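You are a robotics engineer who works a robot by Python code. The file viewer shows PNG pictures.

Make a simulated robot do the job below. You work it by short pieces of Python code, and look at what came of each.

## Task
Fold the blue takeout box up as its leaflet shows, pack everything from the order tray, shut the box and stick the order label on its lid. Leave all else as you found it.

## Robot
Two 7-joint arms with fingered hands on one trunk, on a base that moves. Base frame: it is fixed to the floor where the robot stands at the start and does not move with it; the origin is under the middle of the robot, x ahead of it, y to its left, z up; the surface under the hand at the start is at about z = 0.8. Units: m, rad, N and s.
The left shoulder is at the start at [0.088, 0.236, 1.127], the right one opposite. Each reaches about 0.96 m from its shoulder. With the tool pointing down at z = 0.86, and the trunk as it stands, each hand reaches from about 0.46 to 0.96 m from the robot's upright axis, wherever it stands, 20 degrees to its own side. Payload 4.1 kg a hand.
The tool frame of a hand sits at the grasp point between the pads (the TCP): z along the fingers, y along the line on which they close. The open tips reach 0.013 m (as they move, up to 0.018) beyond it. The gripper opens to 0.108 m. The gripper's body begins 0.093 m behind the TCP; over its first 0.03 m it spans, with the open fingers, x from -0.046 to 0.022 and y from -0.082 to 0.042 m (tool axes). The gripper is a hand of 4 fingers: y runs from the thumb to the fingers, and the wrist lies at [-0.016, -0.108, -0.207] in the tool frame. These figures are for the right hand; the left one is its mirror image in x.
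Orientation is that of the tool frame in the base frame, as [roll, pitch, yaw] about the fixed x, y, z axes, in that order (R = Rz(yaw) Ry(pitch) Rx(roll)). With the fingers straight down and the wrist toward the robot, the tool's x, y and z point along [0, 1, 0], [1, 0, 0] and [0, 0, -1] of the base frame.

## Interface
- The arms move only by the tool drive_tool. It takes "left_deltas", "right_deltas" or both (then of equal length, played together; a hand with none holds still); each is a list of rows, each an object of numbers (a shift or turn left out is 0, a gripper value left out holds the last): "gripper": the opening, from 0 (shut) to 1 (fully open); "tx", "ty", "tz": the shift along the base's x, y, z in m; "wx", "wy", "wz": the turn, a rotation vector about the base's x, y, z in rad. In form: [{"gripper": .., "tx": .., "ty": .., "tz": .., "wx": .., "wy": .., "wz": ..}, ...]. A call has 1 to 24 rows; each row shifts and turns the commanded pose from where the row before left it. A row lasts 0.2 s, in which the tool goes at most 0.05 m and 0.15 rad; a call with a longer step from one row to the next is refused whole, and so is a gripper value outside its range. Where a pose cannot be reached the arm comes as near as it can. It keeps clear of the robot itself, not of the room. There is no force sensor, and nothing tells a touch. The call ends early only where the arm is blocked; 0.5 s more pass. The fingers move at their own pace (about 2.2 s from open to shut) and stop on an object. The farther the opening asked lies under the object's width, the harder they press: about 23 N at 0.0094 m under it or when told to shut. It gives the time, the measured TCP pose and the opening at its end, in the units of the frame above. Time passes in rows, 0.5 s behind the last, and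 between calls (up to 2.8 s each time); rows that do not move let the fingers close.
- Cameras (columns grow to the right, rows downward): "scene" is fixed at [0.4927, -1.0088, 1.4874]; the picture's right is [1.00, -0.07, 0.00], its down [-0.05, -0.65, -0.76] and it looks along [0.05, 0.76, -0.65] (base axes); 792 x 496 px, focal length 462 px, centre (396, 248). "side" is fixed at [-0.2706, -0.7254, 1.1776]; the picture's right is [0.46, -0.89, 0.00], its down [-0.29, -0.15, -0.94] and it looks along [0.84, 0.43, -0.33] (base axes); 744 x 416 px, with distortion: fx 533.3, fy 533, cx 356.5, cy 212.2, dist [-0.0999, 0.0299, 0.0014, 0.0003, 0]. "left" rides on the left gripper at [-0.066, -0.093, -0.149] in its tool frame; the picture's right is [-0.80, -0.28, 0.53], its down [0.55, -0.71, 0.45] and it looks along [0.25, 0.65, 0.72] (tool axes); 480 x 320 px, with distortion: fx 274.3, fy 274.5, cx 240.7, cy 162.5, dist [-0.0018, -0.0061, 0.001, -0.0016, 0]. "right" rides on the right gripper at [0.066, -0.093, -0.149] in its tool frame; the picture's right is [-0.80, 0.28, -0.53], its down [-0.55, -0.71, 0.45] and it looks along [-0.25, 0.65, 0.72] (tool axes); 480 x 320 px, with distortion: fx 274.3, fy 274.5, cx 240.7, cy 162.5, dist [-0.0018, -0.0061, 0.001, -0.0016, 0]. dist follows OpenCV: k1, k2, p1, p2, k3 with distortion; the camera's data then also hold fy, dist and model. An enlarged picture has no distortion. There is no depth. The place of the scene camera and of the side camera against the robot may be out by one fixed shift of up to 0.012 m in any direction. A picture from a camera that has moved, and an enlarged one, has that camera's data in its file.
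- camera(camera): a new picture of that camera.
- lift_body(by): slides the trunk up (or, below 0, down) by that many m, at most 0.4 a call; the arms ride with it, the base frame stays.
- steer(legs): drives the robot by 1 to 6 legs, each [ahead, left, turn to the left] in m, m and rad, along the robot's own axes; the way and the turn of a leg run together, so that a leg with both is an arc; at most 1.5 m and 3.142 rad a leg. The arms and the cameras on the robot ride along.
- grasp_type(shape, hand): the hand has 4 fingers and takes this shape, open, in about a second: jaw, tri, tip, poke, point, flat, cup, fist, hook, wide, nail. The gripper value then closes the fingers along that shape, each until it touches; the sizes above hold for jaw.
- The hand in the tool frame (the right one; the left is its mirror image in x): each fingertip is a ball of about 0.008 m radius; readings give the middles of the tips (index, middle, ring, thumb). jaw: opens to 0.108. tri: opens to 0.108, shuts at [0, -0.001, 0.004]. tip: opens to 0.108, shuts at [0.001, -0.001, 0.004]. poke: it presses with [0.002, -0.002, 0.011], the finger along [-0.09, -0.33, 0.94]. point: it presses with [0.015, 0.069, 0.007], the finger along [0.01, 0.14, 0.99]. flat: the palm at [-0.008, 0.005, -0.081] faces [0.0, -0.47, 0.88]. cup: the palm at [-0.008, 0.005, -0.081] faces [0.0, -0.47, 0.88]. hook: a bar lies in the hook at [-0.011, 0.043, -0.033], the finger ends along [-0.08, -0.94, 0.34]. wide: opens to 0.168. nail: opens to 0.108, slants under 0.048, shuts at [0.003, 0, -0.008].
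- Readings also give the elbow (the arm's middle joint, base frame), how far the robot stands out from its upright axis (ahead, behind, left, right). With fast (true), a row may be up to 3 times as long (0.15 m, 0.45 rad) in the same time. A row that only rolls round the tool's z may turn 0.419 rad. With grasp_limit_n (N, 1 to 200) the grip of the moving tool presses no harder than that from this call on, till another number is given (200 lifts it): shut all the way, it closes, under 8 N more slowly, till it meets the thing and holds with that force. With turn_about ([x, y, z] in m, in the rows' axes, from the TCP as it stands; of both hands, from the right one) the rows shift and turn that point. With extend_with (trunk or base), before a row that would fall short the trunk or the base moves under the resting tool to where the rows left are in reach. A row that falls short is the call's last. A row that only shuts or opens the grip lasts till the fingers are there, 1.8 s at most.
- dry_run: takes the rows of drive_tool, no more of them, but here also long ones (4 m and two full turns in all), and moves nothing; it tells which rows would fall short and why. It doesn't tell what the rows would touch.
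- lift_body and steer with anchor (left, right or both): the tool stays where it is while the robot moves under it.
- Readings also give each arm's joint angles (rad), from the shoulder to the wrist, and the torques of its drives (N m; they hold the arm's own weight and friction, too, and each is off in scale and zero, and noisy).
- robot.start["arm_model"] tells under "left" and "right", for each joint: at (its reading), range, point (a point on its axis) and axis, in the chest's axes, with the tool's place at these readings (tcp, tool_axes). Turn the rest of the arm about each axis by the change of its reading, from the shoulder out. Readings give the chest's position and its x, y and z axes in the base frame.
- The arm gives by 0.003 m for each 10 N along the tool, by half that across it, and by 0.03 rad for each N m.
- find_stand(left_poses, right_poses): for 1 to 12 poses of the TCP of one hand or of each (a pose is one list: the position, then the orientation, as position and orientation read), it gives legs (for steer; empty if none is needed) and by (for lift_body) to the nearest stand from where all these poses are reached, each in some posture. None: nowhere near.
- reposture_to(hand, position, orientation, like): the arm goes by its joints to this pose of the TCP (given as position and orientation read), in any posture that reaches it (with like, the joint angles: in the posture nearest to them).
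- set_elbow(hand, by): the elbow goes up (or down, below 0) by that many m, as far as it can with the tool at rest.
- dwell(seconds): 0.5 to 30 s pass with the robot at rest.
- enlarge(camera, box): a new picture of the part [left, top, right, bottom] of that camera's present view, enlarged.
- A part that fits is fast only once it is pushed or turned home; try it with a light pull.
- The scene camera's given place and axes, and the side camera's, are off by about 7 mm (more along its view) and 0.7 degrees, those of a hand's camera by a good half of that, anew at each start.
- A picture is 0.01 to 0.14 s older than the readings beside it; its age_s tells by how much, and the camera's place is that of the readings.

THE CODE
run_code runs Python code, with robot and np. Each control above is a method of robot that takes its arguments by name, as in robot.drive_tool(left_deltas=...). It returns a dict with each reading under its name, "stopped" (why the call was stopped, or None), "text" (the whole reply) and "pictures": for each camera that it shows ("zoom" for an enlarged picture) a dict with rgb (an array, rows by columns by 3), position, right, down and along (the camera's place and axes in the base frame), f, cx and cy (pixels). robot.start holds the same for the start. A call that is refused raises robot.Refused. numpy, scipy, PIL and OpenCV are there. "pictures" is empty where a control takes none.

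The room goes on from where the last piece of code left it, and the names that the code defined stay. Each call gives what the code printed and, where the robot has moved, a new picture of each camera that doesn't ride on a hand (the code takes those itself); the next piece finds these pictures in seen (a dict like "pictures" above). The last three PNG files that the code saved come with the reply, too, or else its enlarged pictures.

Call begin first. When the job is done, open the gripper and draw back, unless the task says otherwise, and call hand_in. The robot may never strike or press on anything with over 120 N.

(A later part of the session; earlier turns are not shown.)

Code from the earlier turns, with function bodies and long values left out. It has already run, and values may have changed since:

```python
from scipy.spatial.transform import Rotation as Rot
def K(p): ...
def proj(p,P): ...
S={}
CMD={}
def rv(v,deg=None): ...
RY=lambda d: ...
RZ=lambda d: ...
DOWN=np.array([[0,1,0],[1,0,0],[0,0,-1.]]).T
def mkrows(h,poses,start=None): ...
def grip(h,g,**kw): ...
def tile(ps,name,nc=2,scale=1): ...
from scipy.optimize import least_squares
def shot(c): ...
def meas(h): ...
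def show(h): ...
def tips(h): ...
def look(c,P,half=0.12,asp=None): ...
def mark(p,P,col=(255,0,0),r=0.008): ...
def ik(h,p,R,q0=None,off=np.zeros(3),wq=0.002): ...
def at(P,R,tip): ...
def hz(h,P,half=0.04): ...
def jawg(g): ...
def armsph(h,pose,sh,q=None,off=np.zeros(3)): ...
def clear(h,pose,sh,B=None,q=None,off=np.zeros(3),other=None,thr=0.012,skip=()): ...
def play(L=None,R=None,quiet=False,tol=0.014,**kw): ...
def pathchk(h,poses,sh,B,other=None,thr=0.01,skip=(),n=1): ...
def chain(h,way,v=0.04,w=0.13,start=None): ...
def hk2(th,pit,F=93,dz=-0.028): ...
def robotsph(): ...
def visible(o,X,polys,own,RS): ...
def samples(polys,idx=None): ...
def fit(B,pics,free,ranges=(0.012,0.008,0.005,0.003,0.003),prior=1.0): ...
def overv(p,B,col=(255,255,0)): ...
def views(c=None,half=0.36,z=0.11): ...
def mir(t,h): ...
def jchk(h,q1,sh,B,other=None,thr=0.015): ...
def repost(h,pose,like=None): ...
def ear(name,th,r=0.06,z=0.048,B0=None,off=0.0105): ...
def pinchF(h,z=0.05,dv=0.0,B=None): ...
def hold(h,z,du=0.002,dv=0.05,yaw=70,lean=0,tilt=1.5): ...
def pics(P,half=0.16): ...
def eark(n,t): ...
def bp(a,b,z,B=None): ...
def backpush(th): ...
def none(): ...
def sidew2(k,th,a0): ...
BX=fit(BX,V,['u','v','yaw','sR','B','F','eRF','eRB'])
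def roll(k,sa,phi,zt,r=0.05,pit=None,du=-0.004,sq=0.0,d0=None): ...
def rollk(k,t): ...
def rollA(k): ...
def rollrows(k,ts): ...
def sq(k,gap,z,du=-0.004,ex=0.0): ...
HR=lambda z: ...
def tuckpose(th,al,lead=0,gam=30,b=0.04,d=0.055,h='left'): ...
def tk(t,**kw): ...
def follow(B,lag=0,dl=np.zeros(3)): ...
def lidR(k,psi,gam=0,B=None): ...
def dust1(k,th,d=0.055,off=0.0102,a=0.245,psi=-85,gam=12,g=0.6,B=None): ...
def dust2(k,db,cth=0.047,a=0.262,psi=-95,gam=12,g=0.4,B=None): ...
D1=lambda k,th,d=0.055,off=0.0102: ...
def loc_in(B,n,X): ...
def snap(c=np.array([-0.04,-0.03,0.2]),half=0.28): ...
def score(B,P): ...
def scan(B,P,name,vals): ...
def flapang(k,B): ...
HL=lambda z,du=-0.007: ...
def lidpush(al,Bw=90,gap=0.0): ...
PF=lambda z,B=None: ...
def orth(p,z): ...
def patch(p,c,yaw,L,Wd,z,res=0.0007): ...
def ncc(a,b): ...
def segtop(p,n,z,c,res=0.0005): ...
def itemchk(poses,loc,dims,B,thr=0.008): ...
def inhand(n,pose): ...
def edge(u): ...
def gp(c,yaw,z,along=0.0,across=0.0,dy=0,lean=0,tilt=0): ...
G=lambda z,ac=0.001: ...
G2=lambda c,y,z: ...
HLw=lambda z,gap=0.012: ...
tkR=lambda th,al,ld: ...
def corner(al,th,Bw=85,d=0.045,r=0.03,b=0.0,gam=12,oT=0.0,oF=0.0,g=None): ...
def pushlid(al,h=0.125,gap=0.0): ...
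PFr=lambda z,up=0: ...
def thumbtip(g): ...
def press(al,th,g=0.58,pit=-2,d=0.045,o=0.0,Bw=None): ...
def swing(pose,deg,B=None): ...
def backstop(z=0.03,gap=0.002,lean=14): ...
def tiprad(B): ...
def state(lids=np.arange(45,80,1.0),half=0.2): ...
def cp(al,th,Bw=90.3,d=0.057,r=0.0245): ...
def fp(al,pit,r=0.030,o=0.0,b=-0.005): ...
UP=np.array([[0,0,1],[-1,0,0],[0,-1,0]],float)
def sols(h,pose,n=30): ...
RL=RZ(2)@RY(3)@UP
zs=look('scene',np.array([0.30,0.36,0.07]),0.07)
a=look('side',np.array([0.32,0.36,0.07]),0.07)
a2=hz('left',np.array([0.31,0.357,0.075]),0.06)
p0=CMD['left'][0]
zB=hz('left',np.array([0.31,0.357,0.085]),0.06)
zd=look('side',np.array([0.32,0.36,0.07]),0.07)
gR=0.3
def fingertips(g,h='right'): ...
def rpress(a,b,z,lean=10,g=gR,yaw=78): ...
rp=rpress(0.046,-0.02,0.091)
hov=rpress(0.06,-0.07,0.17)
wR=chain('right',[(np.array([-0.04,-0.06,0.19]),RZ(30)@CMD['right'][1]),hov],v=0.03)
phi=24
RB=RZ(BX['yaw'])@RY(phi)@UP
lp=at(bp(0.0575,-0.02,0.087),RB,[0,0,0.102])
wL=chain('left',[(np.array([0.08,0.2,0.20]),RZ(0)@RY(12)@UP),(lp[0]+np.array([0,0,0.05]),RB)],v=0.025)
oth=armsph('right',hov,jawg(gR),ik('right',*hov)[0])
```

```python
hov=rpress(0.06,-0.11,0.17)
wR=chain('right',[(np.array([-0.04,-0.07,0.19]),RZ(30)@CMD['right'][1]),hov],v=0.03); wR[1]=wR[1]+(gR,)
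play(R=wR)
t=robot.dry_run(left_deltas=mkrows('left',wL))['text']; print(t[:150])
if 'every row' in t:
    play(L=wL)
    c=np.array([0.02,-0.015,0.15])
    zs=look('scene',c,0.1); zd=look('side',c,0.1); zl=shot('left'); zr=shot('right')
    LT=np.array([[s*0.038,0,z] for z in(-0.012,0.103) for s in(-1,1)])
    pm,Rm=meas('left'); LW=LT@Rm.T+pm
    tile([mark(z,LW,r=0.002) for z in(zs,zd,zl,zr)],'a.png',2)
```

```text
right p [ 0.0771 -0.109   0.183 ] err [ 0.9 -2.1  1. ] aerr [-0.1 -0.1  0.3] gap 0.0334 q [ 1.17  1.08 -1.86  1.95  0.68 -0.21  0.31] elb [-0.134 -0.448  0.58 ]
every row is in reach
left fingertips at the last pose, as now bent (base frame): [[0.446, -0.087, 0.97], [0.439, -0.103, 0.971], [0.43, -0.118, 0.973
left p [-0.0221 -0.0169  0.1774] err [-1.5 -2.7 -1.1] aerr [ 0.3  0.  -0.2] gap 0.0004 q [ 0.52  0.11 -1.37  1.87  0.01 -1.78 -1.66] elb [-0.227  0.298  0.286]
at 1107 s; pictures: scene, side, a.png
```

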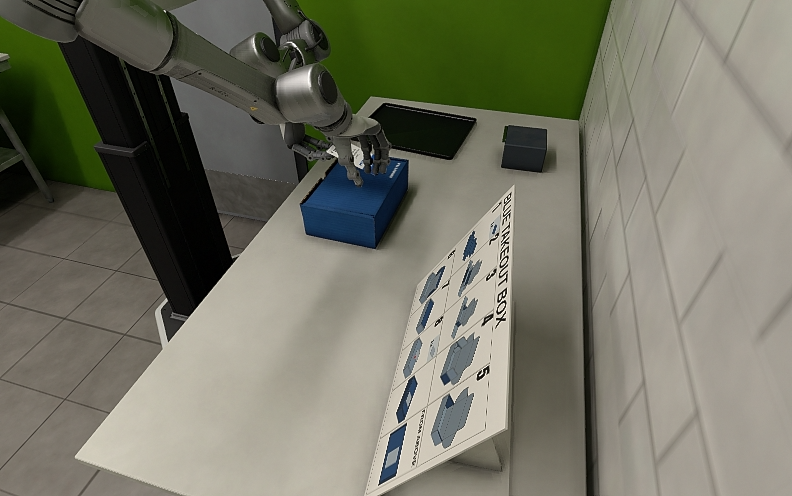

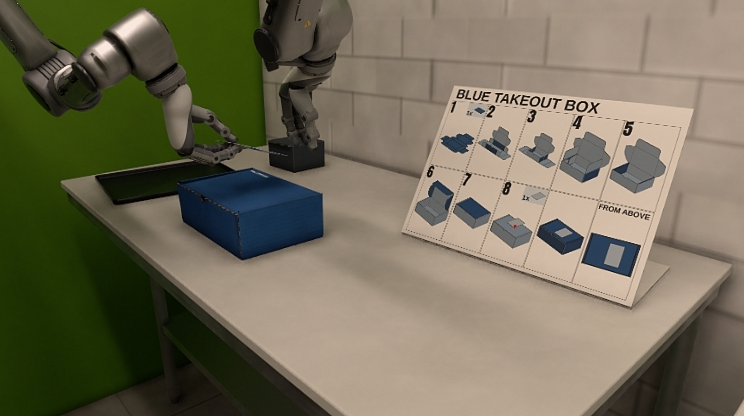

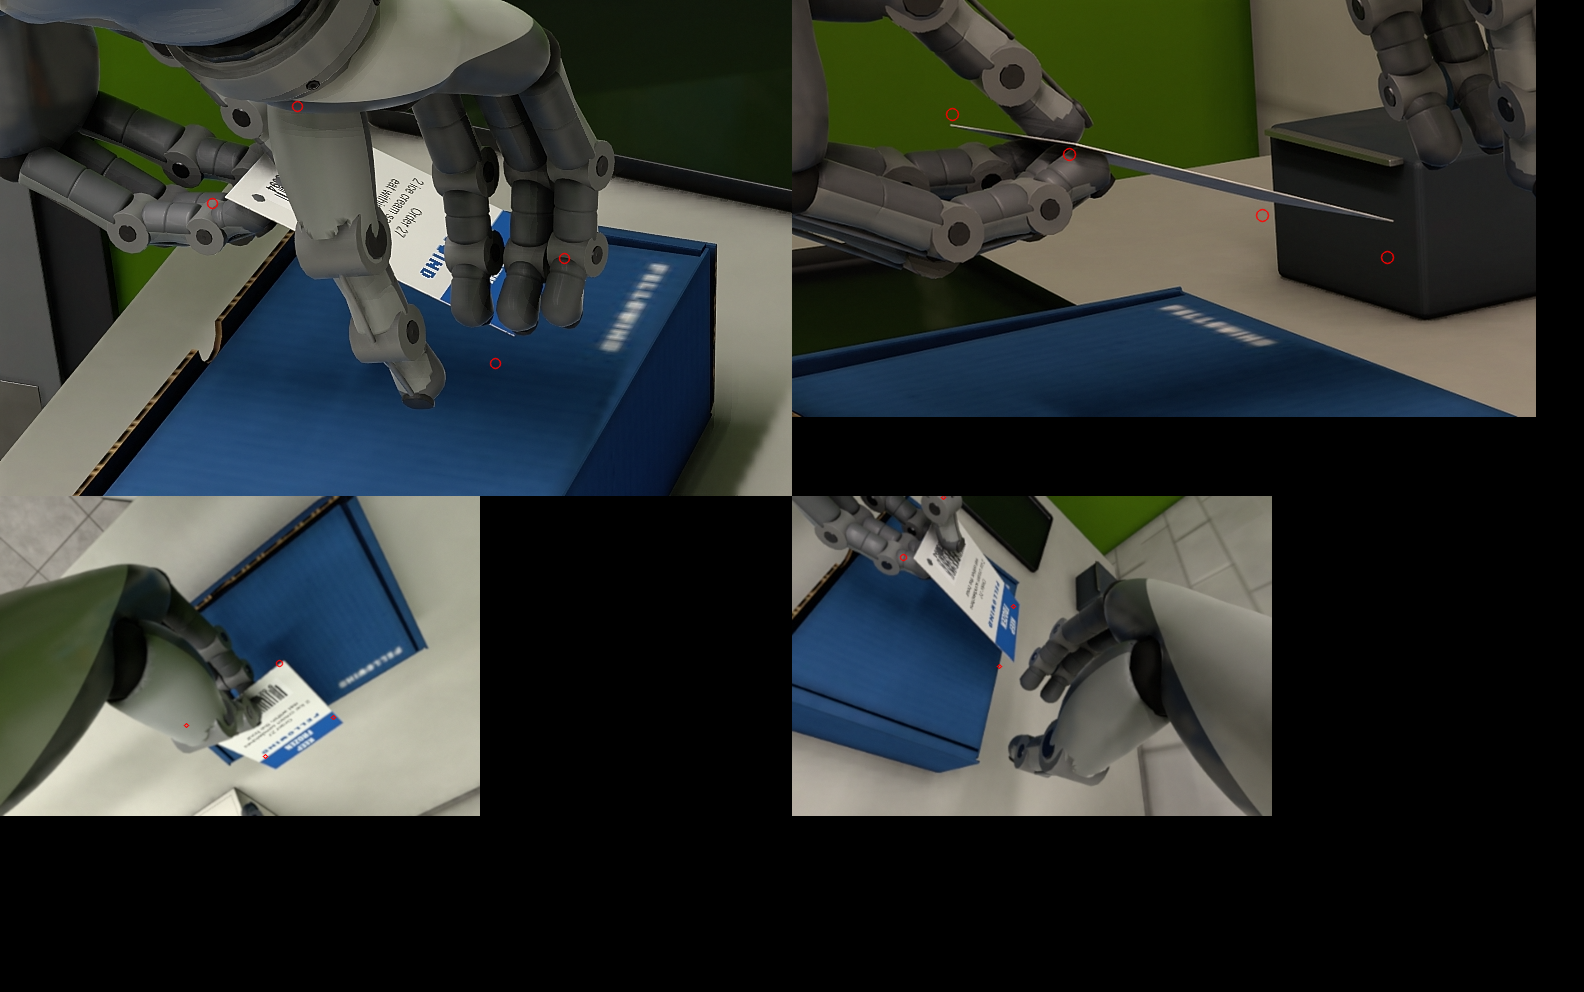

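```python
LK={'nl':(-0.0575,0.038,0),'nr':(-0.0575,-0.038,0),'fl':(0.0575,0.038,0),'fr':(0.0575,-0.038,0)}
def fitlab(obs,x0):
    def f(x):
        R=rv(x[3:]); r=[]
        for p,k,u,v,w in obs:
            X=x[:3]+R@np.array(LK[k]); r+=list((proj(p,X)[0]-[u,v])*((X-p['position'])@p['along'])/p['f']*1000*w)
        return np.array(r)
    s=least_squares(f,x0); print('res',f(s.x).round(1)); return s.x[:3],rv(s.x[3:])
obs=[(zd,'nl',158,125,1),(zd,'nr',280,144,1),(zd,'fr',601,220,1),(zs,'nr',225,197,1),(zs,'fr',514,335,1),(zr,'nr',122,64,.5),(zr,'fr',222,165,.5),(zr,'fl',228,102,.5),(zl,'nr',285,164,.5),(zl,'fr',343,226,.5),(zl,'fl',276,273,.5)]
pc,Rc=fitlab(obs,np.r_[0.02,-0.015,0.16,0,0.3,0]); print(pc,Rot.from_matrix(Rc).as_euler('xyz',degrees=True))
pm,Rm=meas('left'); Lrel=(Rm.T@(pc-pm),Rm.T@Rc); print(Lrel[0])
def lpose(ph,dz=0.0,da=0.0,db=0.0):
    Rl=RZ(BX['yaw'])@RY(ph); c=bp(0.0575+da,-0.020+db,0.0862+dz)-Rl@np.array([0.0575,0,0])
    R=Rl@Lrel[1].T; return (c-R@Lrel[0],R)
for ph in(16,18,20,22):
    ps=lpose(ph); q,e,m=ik('left',*ps); print(ph,ps[0],q.round(2),round(m,2),clear('left',ps,jawg(0.06),BX,q,thr=0.012))
```

```text
res [  0.9  -1.9 -10.2   5.7  -2.6   0.3   7.4  -2.8   2.5  -2.    0.5  -5.5  -0.8  -2.3   5.7   3.1 -23.9  14.2 -30.2  18.8  35.3 -18.3]
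[ 0.0284 -0.0012  0.1601] [ 0.5501 15.7556 -8.273 ]
[-0.0169 -0.0045  0.0528]
16 [-0.0308 -0.0367  0.1198] [ 0.48  0.02 -1.41  1.64 -0.04 -1.68 -1.53] 0.32 ['f0-F 1', 'f1-F -2', 'f2-F 0', 'f0-lid 4', 'f1-lid 1', 'f2-lid 4', 'f0-tuck 4', 'f1-tuck 1', 'f2-tuck 4']
18 [-0.0296 -0.0367  0.1233] [ 0.49  0.02 -1.38  1.65 -0.   -1.7  -1.55] 0.3 ['f0-F 6', 'f1-F 3', 'f2-F 5', 'f0-lid 8', 'f1-lid 6', 'f2-lid 9', 'f0-tuck 8', 'f1-tuck 6', 'f2-tuck 9']
20 [-0.0282 -0.0368  0.1269] [ 0.49  0.01 -1.35  1.66  0.04 -1.72 -1.57] 0.28 ['f0-F 11', 'f1-F 8', 'f2-F 10', 'f1-lid 11', 'f1-tuck 11']
22 [-0.0268 -0.0368  0.1303] [ 0.5   0.   -1.33  1.67  0.07 -1.74 -1.59] 0.26 []
at 1107 s; pictures: none, as the robot has not moved
```

```python
obs=obs[:8]+[(zl,'nl',285,164,.5),(zl,'fl',343,226,.5),(zl,'fr',276,273,.5)]
pc,Rc=fitlab(obs,np.r_[0.02,-0.015,0.16,0,0.3,0]); print(pc,Rot.from_matrix(Rc).as_euler('xyz',degrees=True))
Lrel=(Rm.T@(pc-pm),Rm.T@Rc); print(Lrel[0])
for ph in(16,18,20,22):
    ps=lpose(ph); q,e,m=ik('left',*ps); print(ph,ps[0],q.round(2),round(m,2),clear('left',ps,jawg(0.06),BX,q,thr=0.012))
```

```text
res [-0.1 -1.   0.4  0.6  0.6 -0.5 -0.3 -0.   1.1 -0.6 -0.9 -1.4 -0.5 -0.4 -0.   2.2 -0.7 -0.7 -0.1 -0.4 -0.3 -1.5]
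[ 0.0232 -0.0138  0.1627] [-3.1665 19.1104 -0.3866]
[-0.0042 -0.0049  0.0473]
16 [-0.0288 -0.0173  0.1141] [ 0.5   0.12 -1.48  1.7  -0.08 -1.63 -1.61] 0.38 ['f0-F -8', 'f1-F -9', 'f2-F -7', 'f0-lid -4', 'f1-lid -7', 'f2-lid -5', 'f0-tuck -3', 'f1-tuck -6', 'f2-tuck -5']
18 [-0.0278 -0.0174  0.1177] [ 0.5   0.11 -1.46  1.71 -0.03 -1.65 -1.64] 0.36 ['f0-F -2', 'f1-F -6', 'f2-F -4', 'f0-lid 1', 'f1-lid -2', 'f2-lid -1', 'f0-tuck 1', 'f1-tuck -2', 'f2-tuck -1']
20 [-0.0267 -0.0174  0.1211] [ 0.51  0.11 -1.43  1.73  0.01 -1.67 -1.66] 0.34 ['f0-F 3', 'f1-F -1', 'f2-F 1', 'f0-lid 6', 'f1-lid 3', 'f2-lid 4', 'f0-tuck 6', 'f1-tuck 3', 'f2-tuck 4']
22 [-0.0254 -0.0174  0.1246] [ 0.51  0.11 -1.4   1.74  0.05 -1.69 -1.68] 0.32 ['f0-F 8', 'f1-F 4', 'f2-F 6', 'f0-lid 10', 'f1-lid 7', 'f2-lid 9', 'f0-tuck 11', 'f1-tuck 7', 'f2-tuck 9']
at 1107 s; pictures: none, as the robot has not moved
```

```python
play(L=chain('left',[lpose(23,0.02),lpose(23,0.003)],v=0.008,w=0.04))
def labW():
    pm,Rm=meas('left'); R=Rm@Lrel[1]; c=pm+Rm@Lrel[0]; return np.array([c+R@np.array(v) for v in LK.values()])
LW=labW(); print([(RZ(-BX['yaw'])@(t-bp(0,0,0))).round(4) for t in LW])
c=np.array([0.01,-0.015,0.10])
zs=look('scene',c,0.1); zd=look('side',c,0.1); zl=shot('left'); zr=shot('right')
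tile([mark(z,LW,r=0.002) for z in(zs,zd,zl,zr)],'a.png',2)
```

```text
left p [-0.0237 -0.0197  0.1268] err [ 1.  -2.3 -2.5] aerr [-0.1  0.  -0.1] gap 0.0002 q [ 0.52  0.1  -1.4   1.76  0.07 -1.7  -1.69] elb [-0.232  0.293  0.282]
[array([-0.0473,  0.0158,  0.1316]), array([-0.0473, -0.0602,  0.1317]), array([0.0586, 0.0156, 0.0866]), array([ 0.0585, -0.0604,  0.0867])]
at 1109 s; pictures: scene, side, a.png
```

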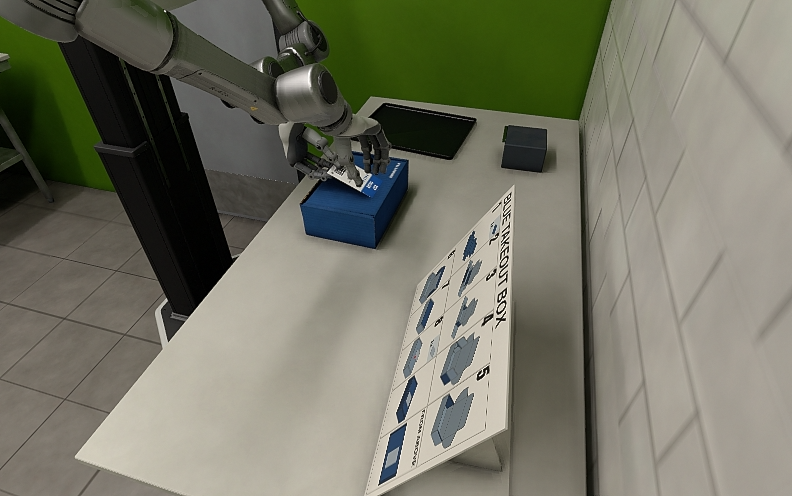

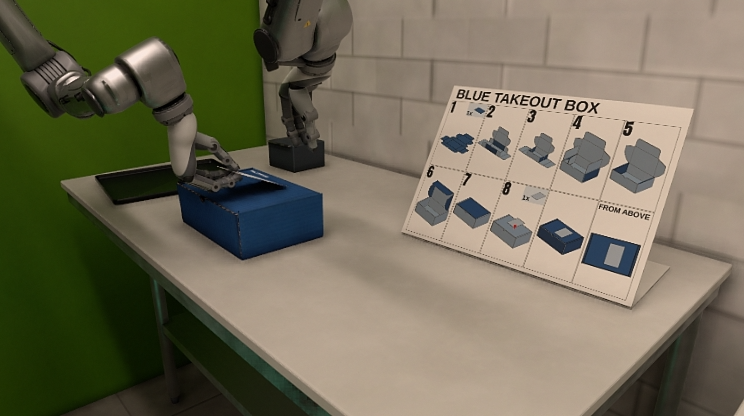

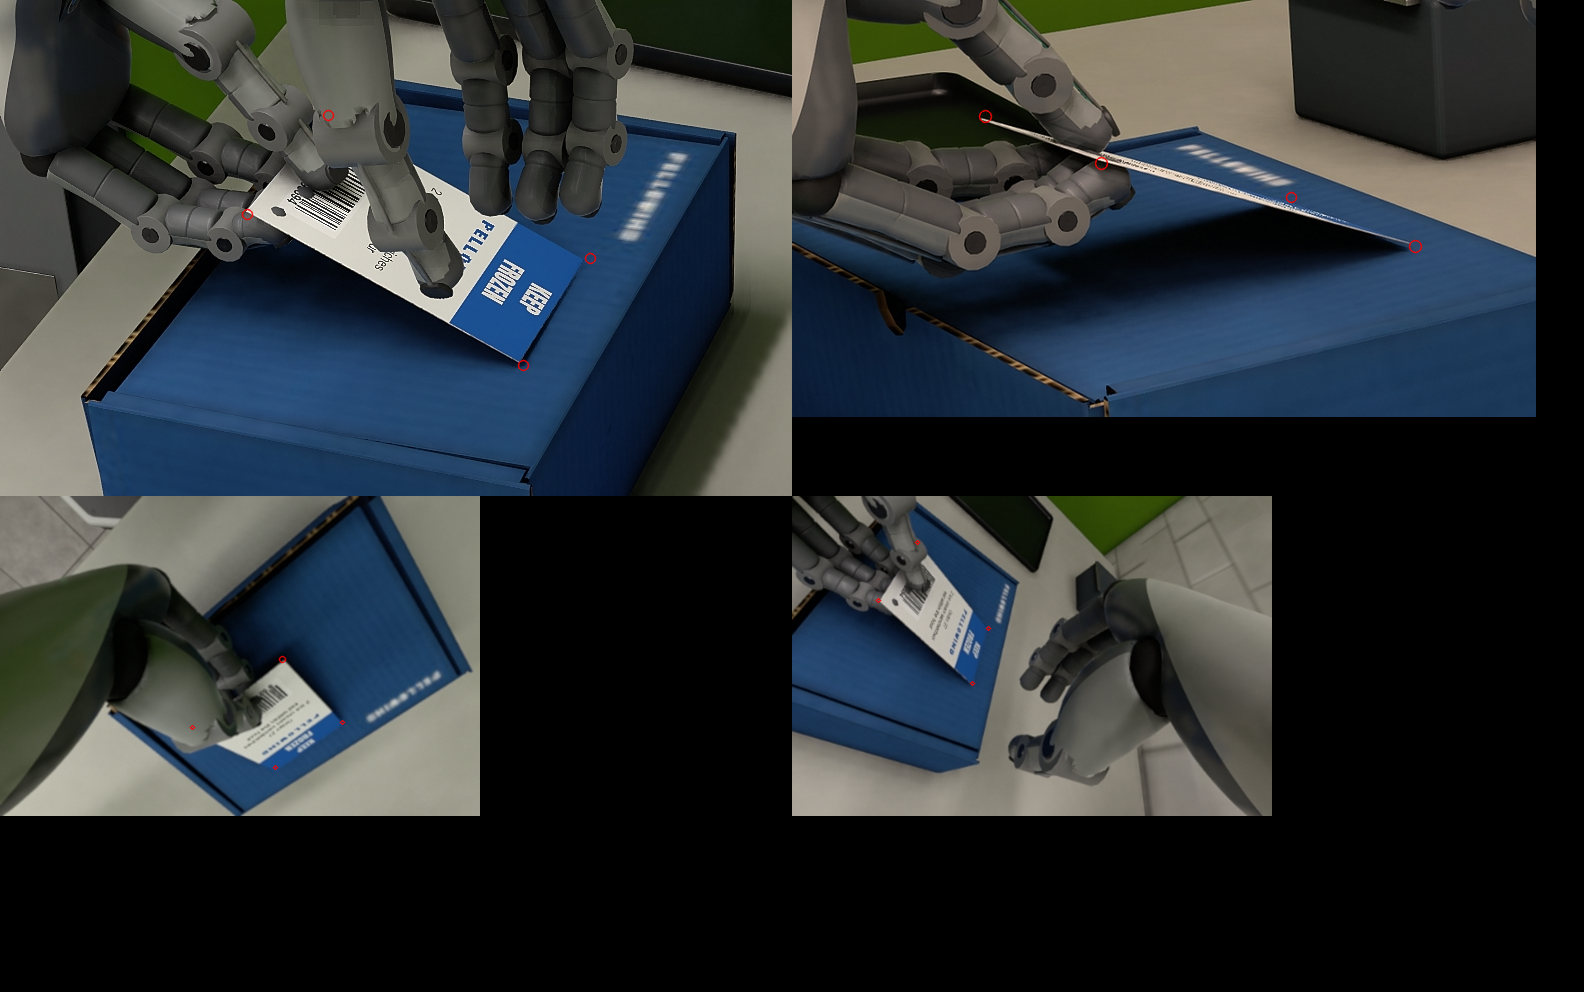

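```python
p0,R0=CMD['left']; play(L=[(p0+np.array([0,0.002,-0.0005]),R0)])
oth=armsph('left',CMD['left'],'jaw0',np.array(S['left_joint angles']))
w=chain('right',[rpress(0.052,-0.02,0.14),rpress(0.047,-0.02,0.10)],v=0.015)
pathchk('right',w,jawg(gR),BX,other=oth,thr=0.02)
t=robot.dry_run(right_deltas=mkrows('right',w))['text']; print(t[:150])
if 'every row' in t:
    play(R=w)
    print([(RZ(-BX['yaw'])@(t-bp(0,0,0))).round(4) for t in tips('right')])
    print([(RZ(-BX['yaw'])@(t-bp(0,0,0))).round(4) for t in labW()])
    zs=look('scene',c,0.1); zd=look('side',c,0.1); zl=shot('left'); zr=shot('right')
    tile([zs,zd,zl,zr],'a.png',2)
```

```text
left p [-0.0248 -0.0185  0.126 ] err [-0.1 -3.1 -2.8] aerr [-0.1  0.   0.1] gap 0.0001 q [ 0.52  0.11 -1.4   1.76  0.07 -1.7  -1.69] elb [-0.229  0.296  0.282]
9 e 0.000 m 0.72 [ 0.97  0.82 -1.71  1.8   0.51 -0.36  0.4 ] ['f0-lid 13', 'f1-lid 16', 'th-lid 14']
every row is in reach
right fingertips at the last pose, as now bent (base frame): [[0.529, -0.104, 0.906], [0.544, -0.114, 0.91], [0.559, -0.123, 0.9
right p [ 0.0659 -0.0184  0.1123] err [ 0.7 -1.9  0.3] aerr [-0.   0.1  0.4] gap 0.0334 q [ 0.99  0.83 -1.72  1.8   0.51 -0.35  0.41] elb [-0.115 -0.39   0.484]
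[array([0.0479, 0.0031, 0.107 ]), array([ 0.0666, -0.001 ,  0.111 ]), array([ 0.084 , -0.0034,  0.1167]), array([ 0.0474, -0.0469,  0.1082])]
[array([-0.0486,  0.0169,  0.1308]), array([-0.0485, -0.0591,  0.1309]), array([0.0573, 0.0169, 0.0858]), array([ 0.0573, -0.0591,  0.0859])]
at 1113 s; pictures: scene, side, a.png
```

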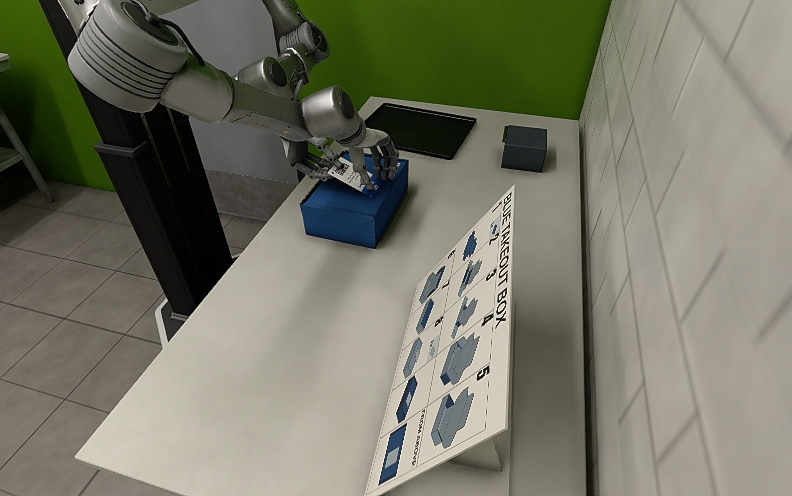

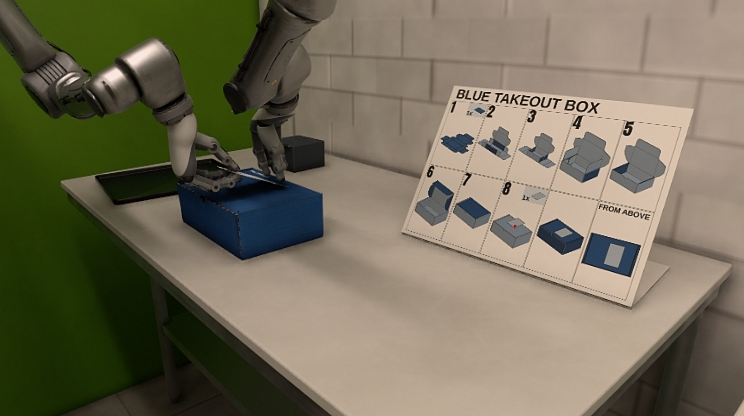

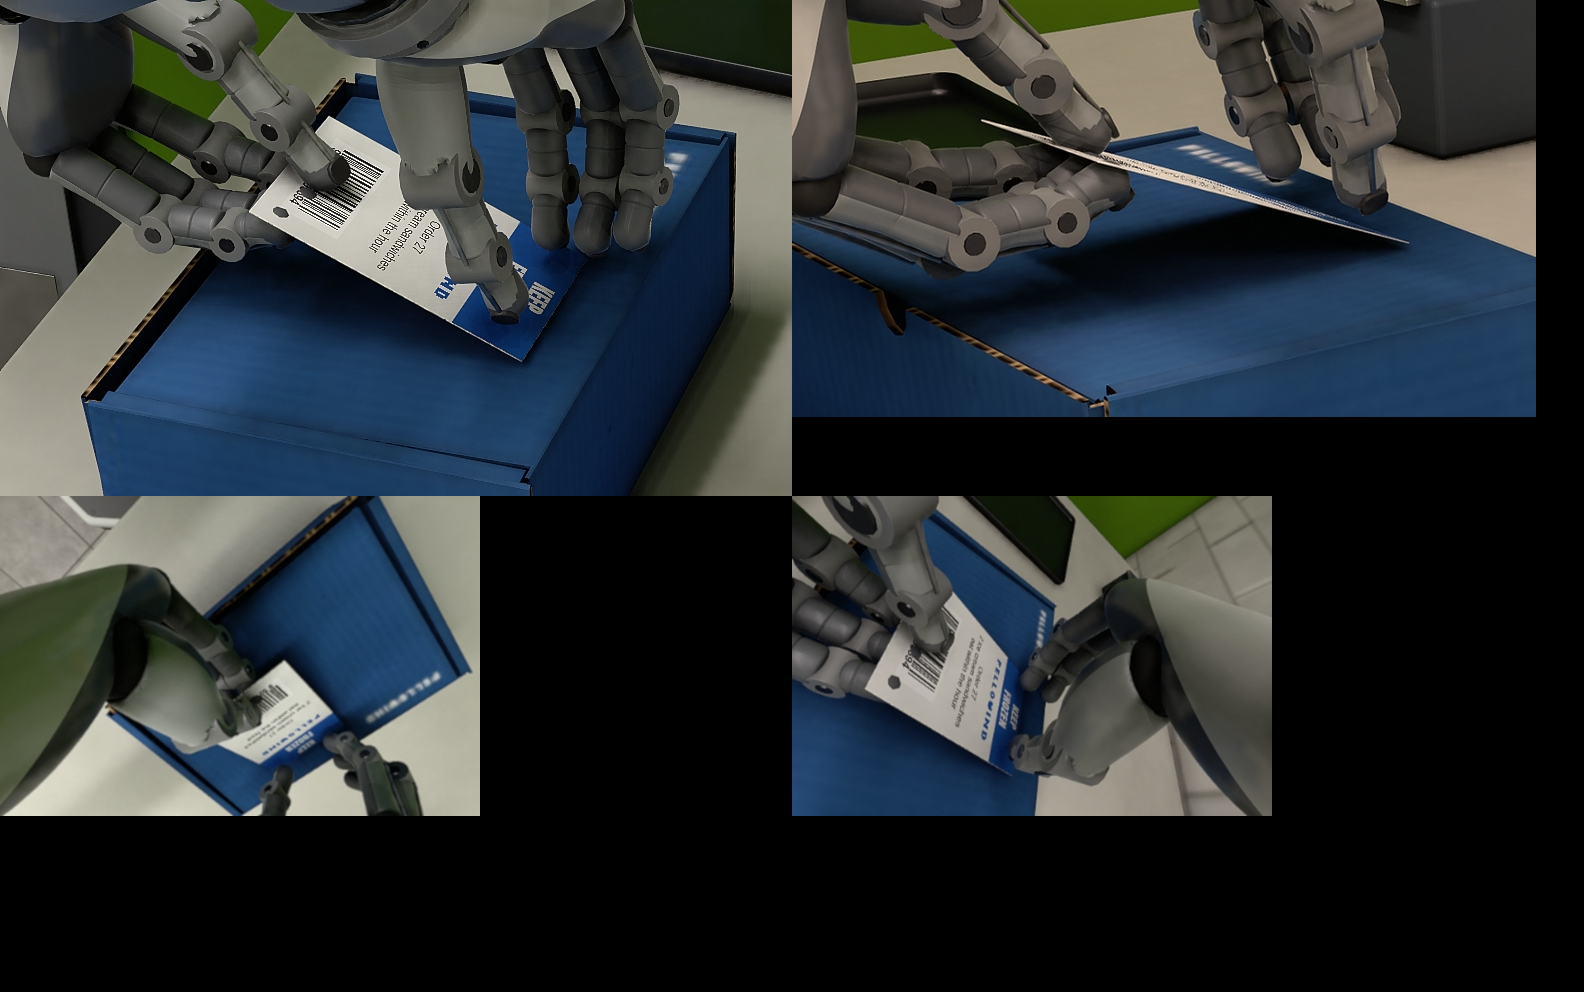

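```python
play(R=chain('right',[rpress(0.045,-0.019,0.0905)],v=0.003))
print([(RZ(-BX['yaw'])@(t-bp(0,0,0))).round(4) for t in tips('right')])
a=look('side',c,0.1)
grip('left',0.07)
play(R=chain('right',[rpress(0.045,-0.019,0.0885)],v=0.003))
print([(RZ(-BX['yaw'])@(t-bp(0,0,0))).round(4) for t in tips('right')])
zs=look('scene',c,0.1); zd=look('side',c,0.1); zr=shot('right')
tile([a,zd,zs,zr],'a.png',2)
```

```text
right p [ 0.0661 -0.0161  0.1067] err [ 2.9 -0.6  4.2] aerr [0.1 0.  0.4] gap 0.0338 q [ 0.97  0.82 -1.72  1.79  0.5  -0.35  0.41] elb [-0.114 -0.39   0.479]
[array([0.0487, 0.0045, 0.1029]), array([0.0667, 0.0013, 0.1054]), array([ 0.0841, -0.0011,  0.1111]), array([ 0.0476, -0.0445,  0.1026])]
left p [-0.0248 -0.0186  0.1259] err [-0.2 -3.2 -2.9] aerr [-0.1  0.  -0.1] gap 0.0064 q [ 0.52  0.11 -1.39  1.76  0.07 -1.7  -1.69] elb [-0.23   0.296  0.28 ]
right p [ 0.066  -0.0159  0.1062] err [ 2.8 -0.4  5.7] aerr [-0.1 -0.1  0.4] gap 0.0331 q [ 0.97  0.82 -1.72  1.79  0.5  -0.35  0.41] elb [-0.116 -0.388  0.482]
[array([0.0474, 0.0044, 0.1011]), array([0.0666, 0.0015, 0.1049]), array([ 0.0841, -0.0009,  0.1107]), array([ 0.0483, -0.0447,  0.1025])]
at 1116 s; pictures: scene, side, a.png
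```

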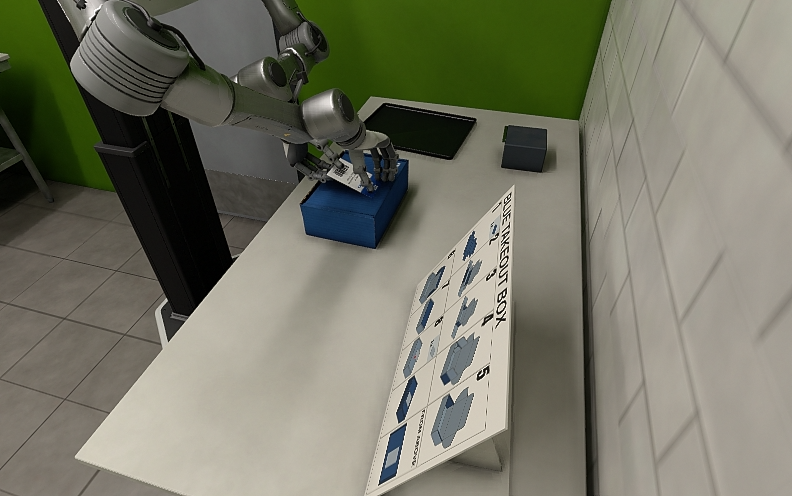

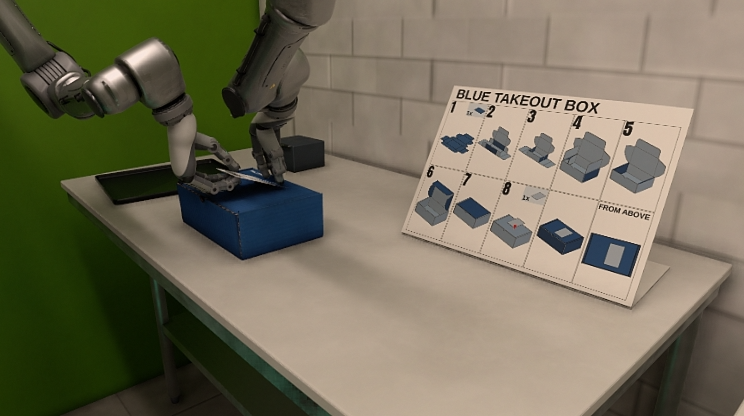

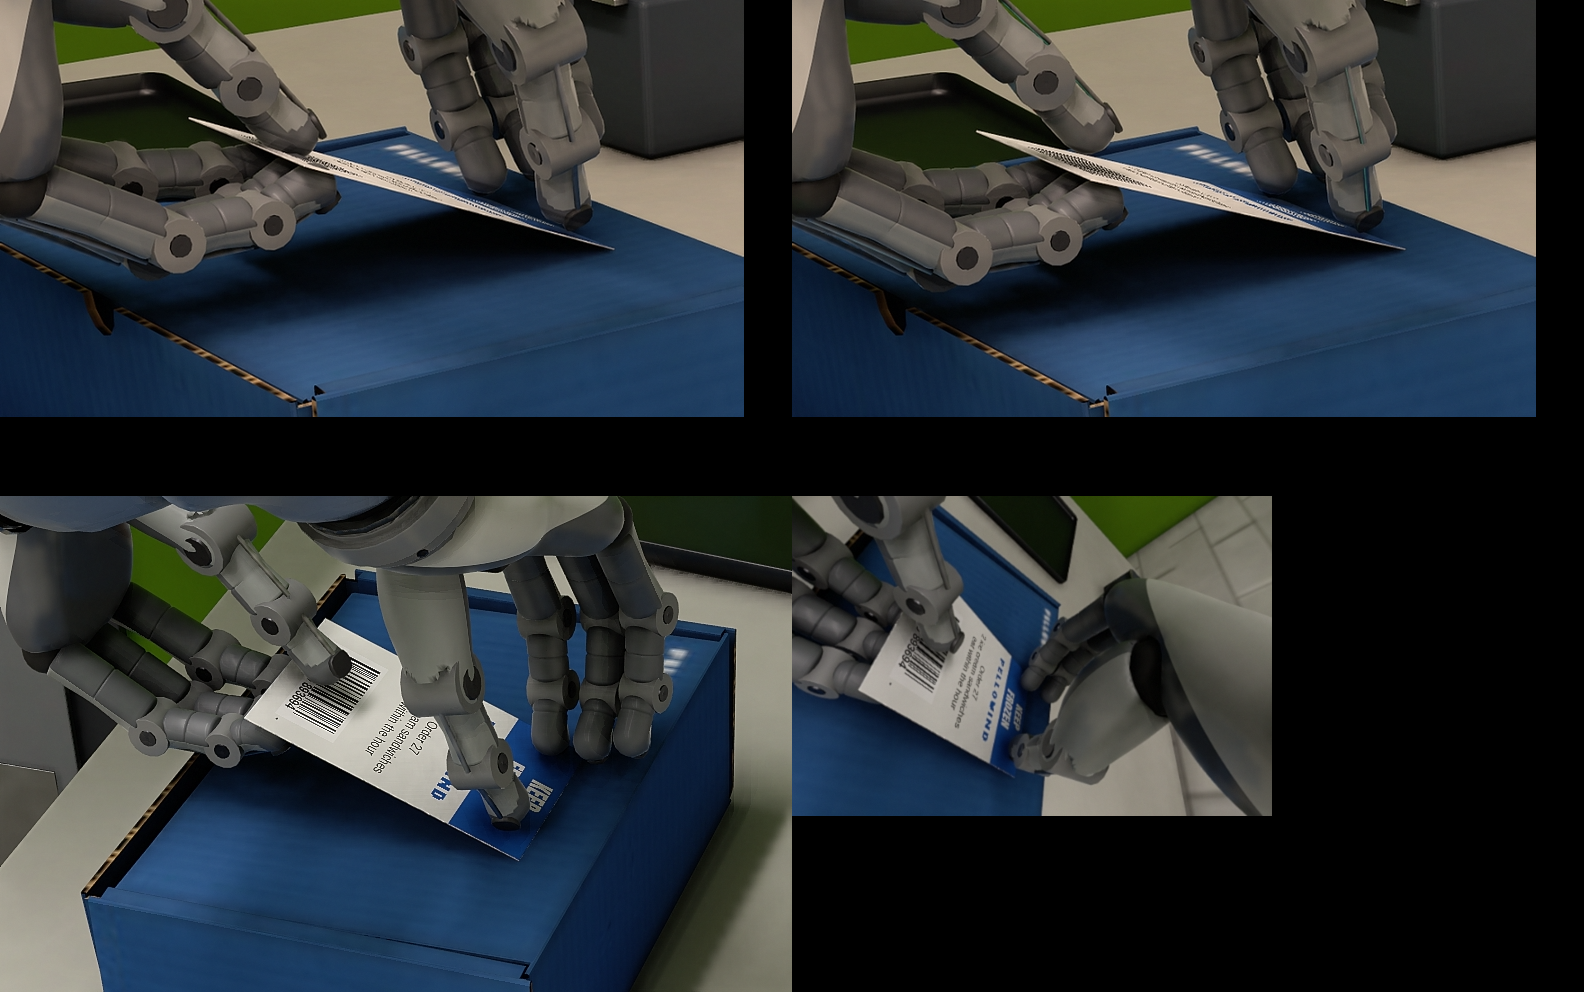

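```python
p0,R0=CMD['left']
play(L=chain('left',[(p0+np.array([-0.012,0,0.003]),R0),(p0+np.array([-0.034,0,0.004]),R0)],v=0.003))
show('right')
print([(RZ(-BX['yaw'])@(t-bp(0,0,0))).round(4) for t in tips('right')])
zs=look('scene',c,0.12); zd=look('side',c,0.12); zr=shot('right'); zl=shot('left')
tile([zs,zd,zl,zr],'a.png',2)
```

```text
left p [-0.0571 -0.016   0.1329] err [ 1.6 -0.6  0.1] aerr [-0.1  0.   0.1] gap 0.0073 q [ 0.47  0.11 -1.44  1.82  0.02 -1.76 -1.66] elb [-0.246  0.293  0.273]
right p [ 0.0664 -0.0177  0.1012] err [ 3.2 -2.2  0.7] aerr [0.  0.2 0.3] gap 0.0318 q [ 0.96  0.81 -1.72  1.77  0.49 -0.34  0.4 ] elb [-0.115 -0.387  0.476]
[array([0.0485, 0.0036, 0.0962]), array([ 0.067 , -0.0003,  0.0999]), array([ 0.0845, -0.0027,  0.1056]), array([ 0.0491, -0.0459,  0.0978])]
at 1119 s; pictures: scene, side, a.png
```

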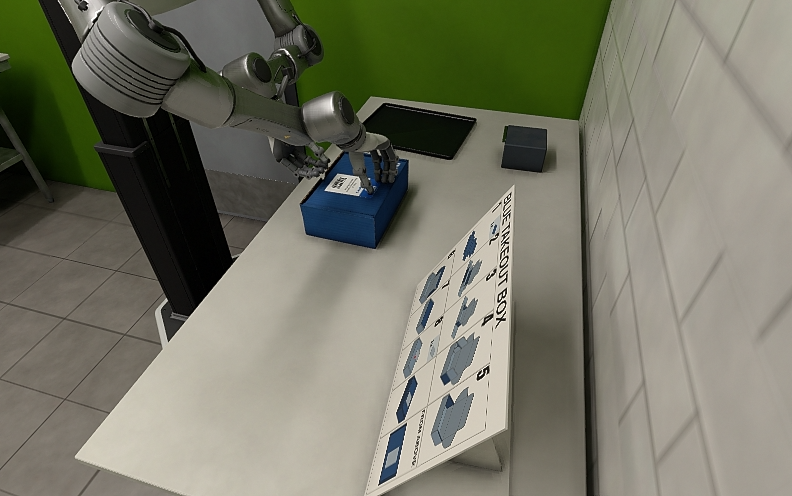

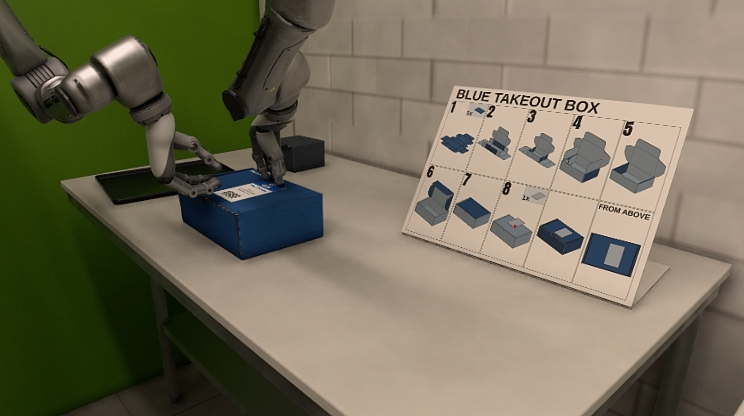

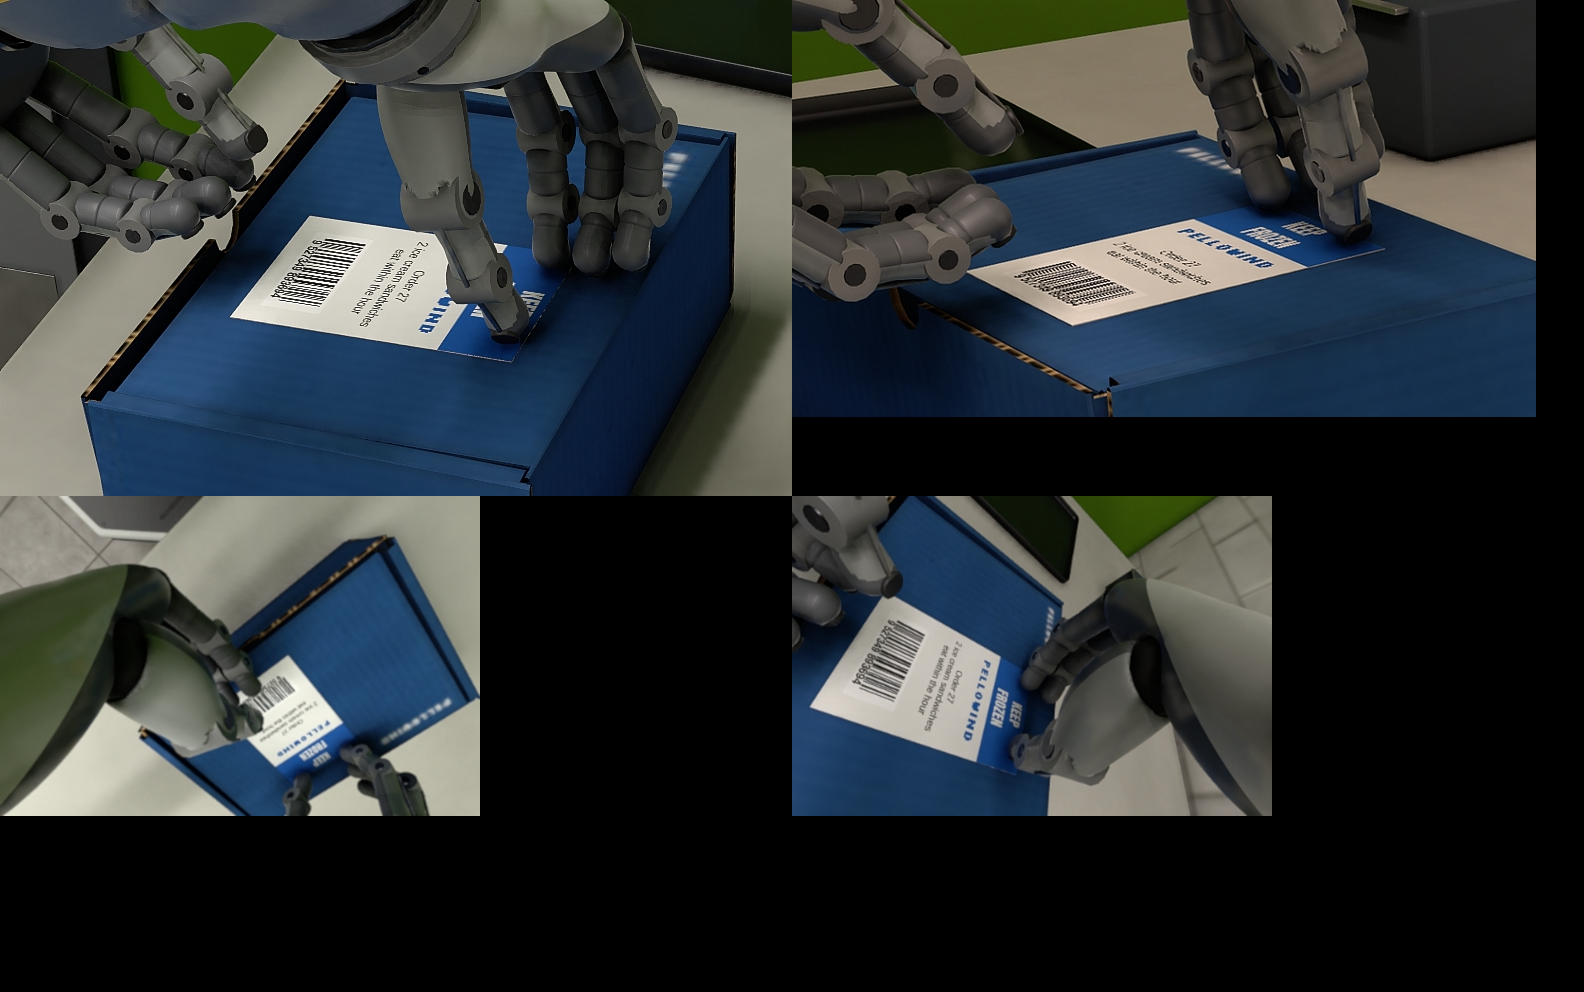

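```python
p0,R0=CMD['left']
w=chain('left',[(p0+np.array([0,0.02,0.03]),R0),(np.array([0.02,0.28,0.2]),RY(12)@UP)],v=0.03); w[2]=w[2]+(0.6,)
print(robot.dry_run(left_deltas=mkrows('left',w))['text'][:100])
play(L=w)
play(R=chain('right',[rpress(0.045,-0.019,0.11),rpress(0.05,-0.06,0.17)],v=0.01))
P=pics(np.array([0.015,0.0,0.07]),0.16)
B=fit(BX,P,['u','v','yaw','B','F','lid'],ranges=(0.004,0.003,0.003))
def labT(B,dz=0.0): return np.array([bp(v[0],v[1]-0.020,0.0865+dz) for v in LK.values()])
BX.update({k:B[k] for k in('u','v','yaw')})
tile([mark(p,labT(BX),r=0.002) for p in P],'a.png',2)
```

```text
every row is in reach
left fingertips at the last pose, as now bent (base frame): [[0.592, 0.173, 0.
left p [0.0199 0.2783 0.1987] err [-0.1 -1.7 -1.3] aerr [-0.   0.1  0.1] gap 0.0655 q [ 0.34  0.88 -1.24  2.22 -0.14 -1.34 -1.67] elb [-0.303  0.57   0.369]
right p [ 0.069  -0.0578  0.1846] err [ 1.7 -1.2  2.6] aerr [-0.1  0.1  0.3] gap 0.0325 q [ 1.13  1.   -1.78  1.97  0.61 -0.33  0.39] elb [-0.119 -0.426  0.558]
{'u': 0.015, 'v': 0.0052, 'yaw': -1.2, 'B': 90.9, 'F': 87.1, 'lid': 90.3}
at 1125 s; pictures: scene, side, a.png
```

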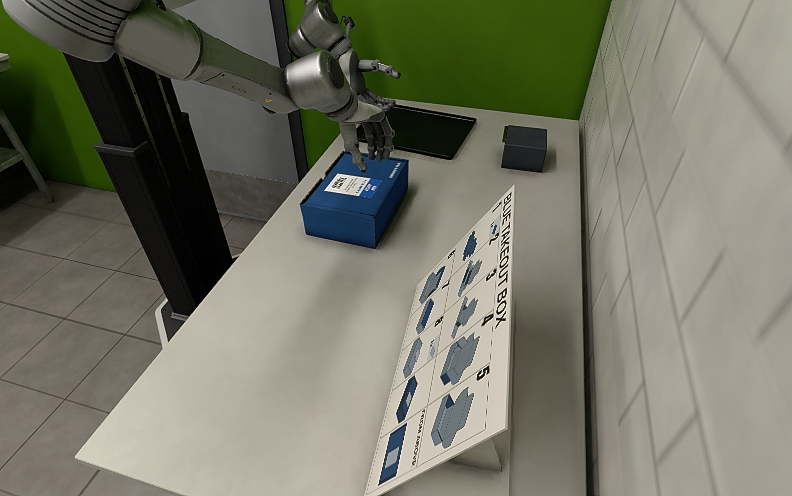

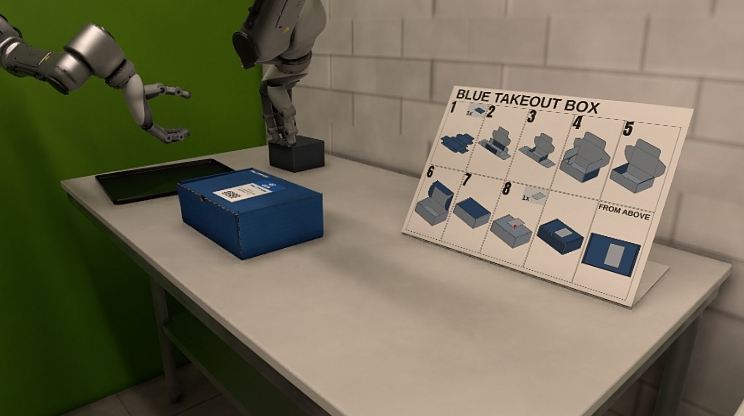

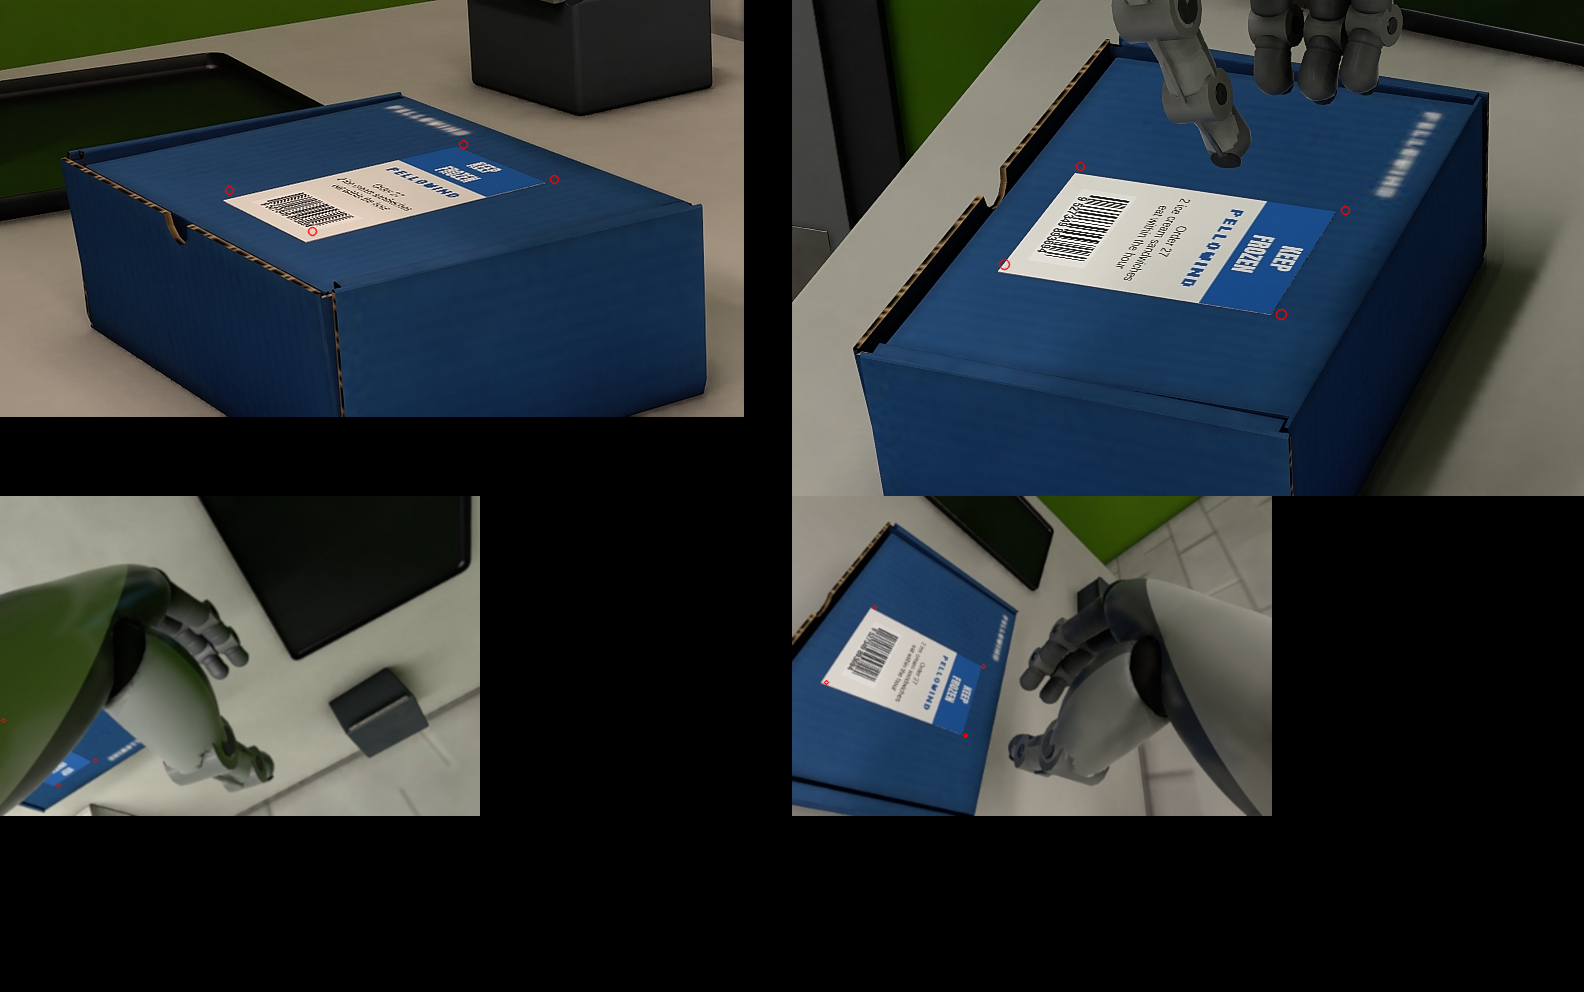

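```python
for a,z in[(-0.002,0.0828),(-0.046,0.0818),(0.040,0.0838)]:
    play(R=chain('right',[rpress(a,-0.019,0.102)],v=0.015),quiet=True)
    w=chain('right',[rpress(a,-0.019,0.090),rpress(a,-0.019,z)],v=0.003)
    play(R=w+[w[-1]]*7)
    print(a,[(RZ(-BX['yaw'])@(t-bp(0,0,0))).round(4) for t in tips('right')[[0,3]]])
    if a==-0.002: zc=look('side',c,0.12)
    play(R=chain('right',[rpress(a,-0.019,0.102)],v=0.005),quiet=True)
play(R=chain('right',[rpress(0.04,-0.06,0.17)],v=0.02))
P=pics(np.array([0.015,0.0,0.07]),0.16)
tile([zc,mark(P[0],labT(BX),r=0.002),mark(P[1],labT(BX),r=0.002),P[3]],'a.png',2)
```

```text
right p [ 0.0175 -0.0166  0.0992] err [ 1.7 -2.3  4.4] aerr [-0.3  0.2  0.2] gap 0.0323 q [ 0.87  0.85 -1.67  1.89  0.36 -0.43  0.46] elb [-0.142 -0.408  0.458]
-0.002 [array([-0.0006,  0.0032,  0.0946]), array([ 0.0002, -0.0449,  0.0957])]
right p [-0.0263 -0.0145  0.0981] err [ 1.9 -1.1  4.3] aerr [-0.   0.1  0.3] gap 0.0316 q [ 0.77  0.87 -1.64  1.99  0.25 -0.51  0.48] elb [-0.168 -0.419  0.441]
-0.046 [array([-0.0441,  0.0033,  0.0935]), array([-0.0436, -0.0437,  0.0945])]
right p [ 0.0599 -0.0166  0.1003] err [ 2.1 -1.4  4.5] aerr [-0.1  0.   0.4] gap 0.0316 q [ 0.96  0.82 -1.72  1.78  0.47 -0.34  0.42] elb [-0.119 -0.386  0.477]
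0.04 [array([0.0427, 0.0042, 0.0958]), array([ 0.0429, -0.0455,  0.0963])]
right p [ 0.0601 -0.0592  0.1832] err [ 3.2 -3.   1.2] aerr [-0.2  0.1  0.2] gap 0.0313 q [ 1.11  1.01 -1.78  1.99  0.58 -0.34  0.41] elb [-0.123 -0.433  0.559]
at 1145 s; pictures: scene, side, a.png
```

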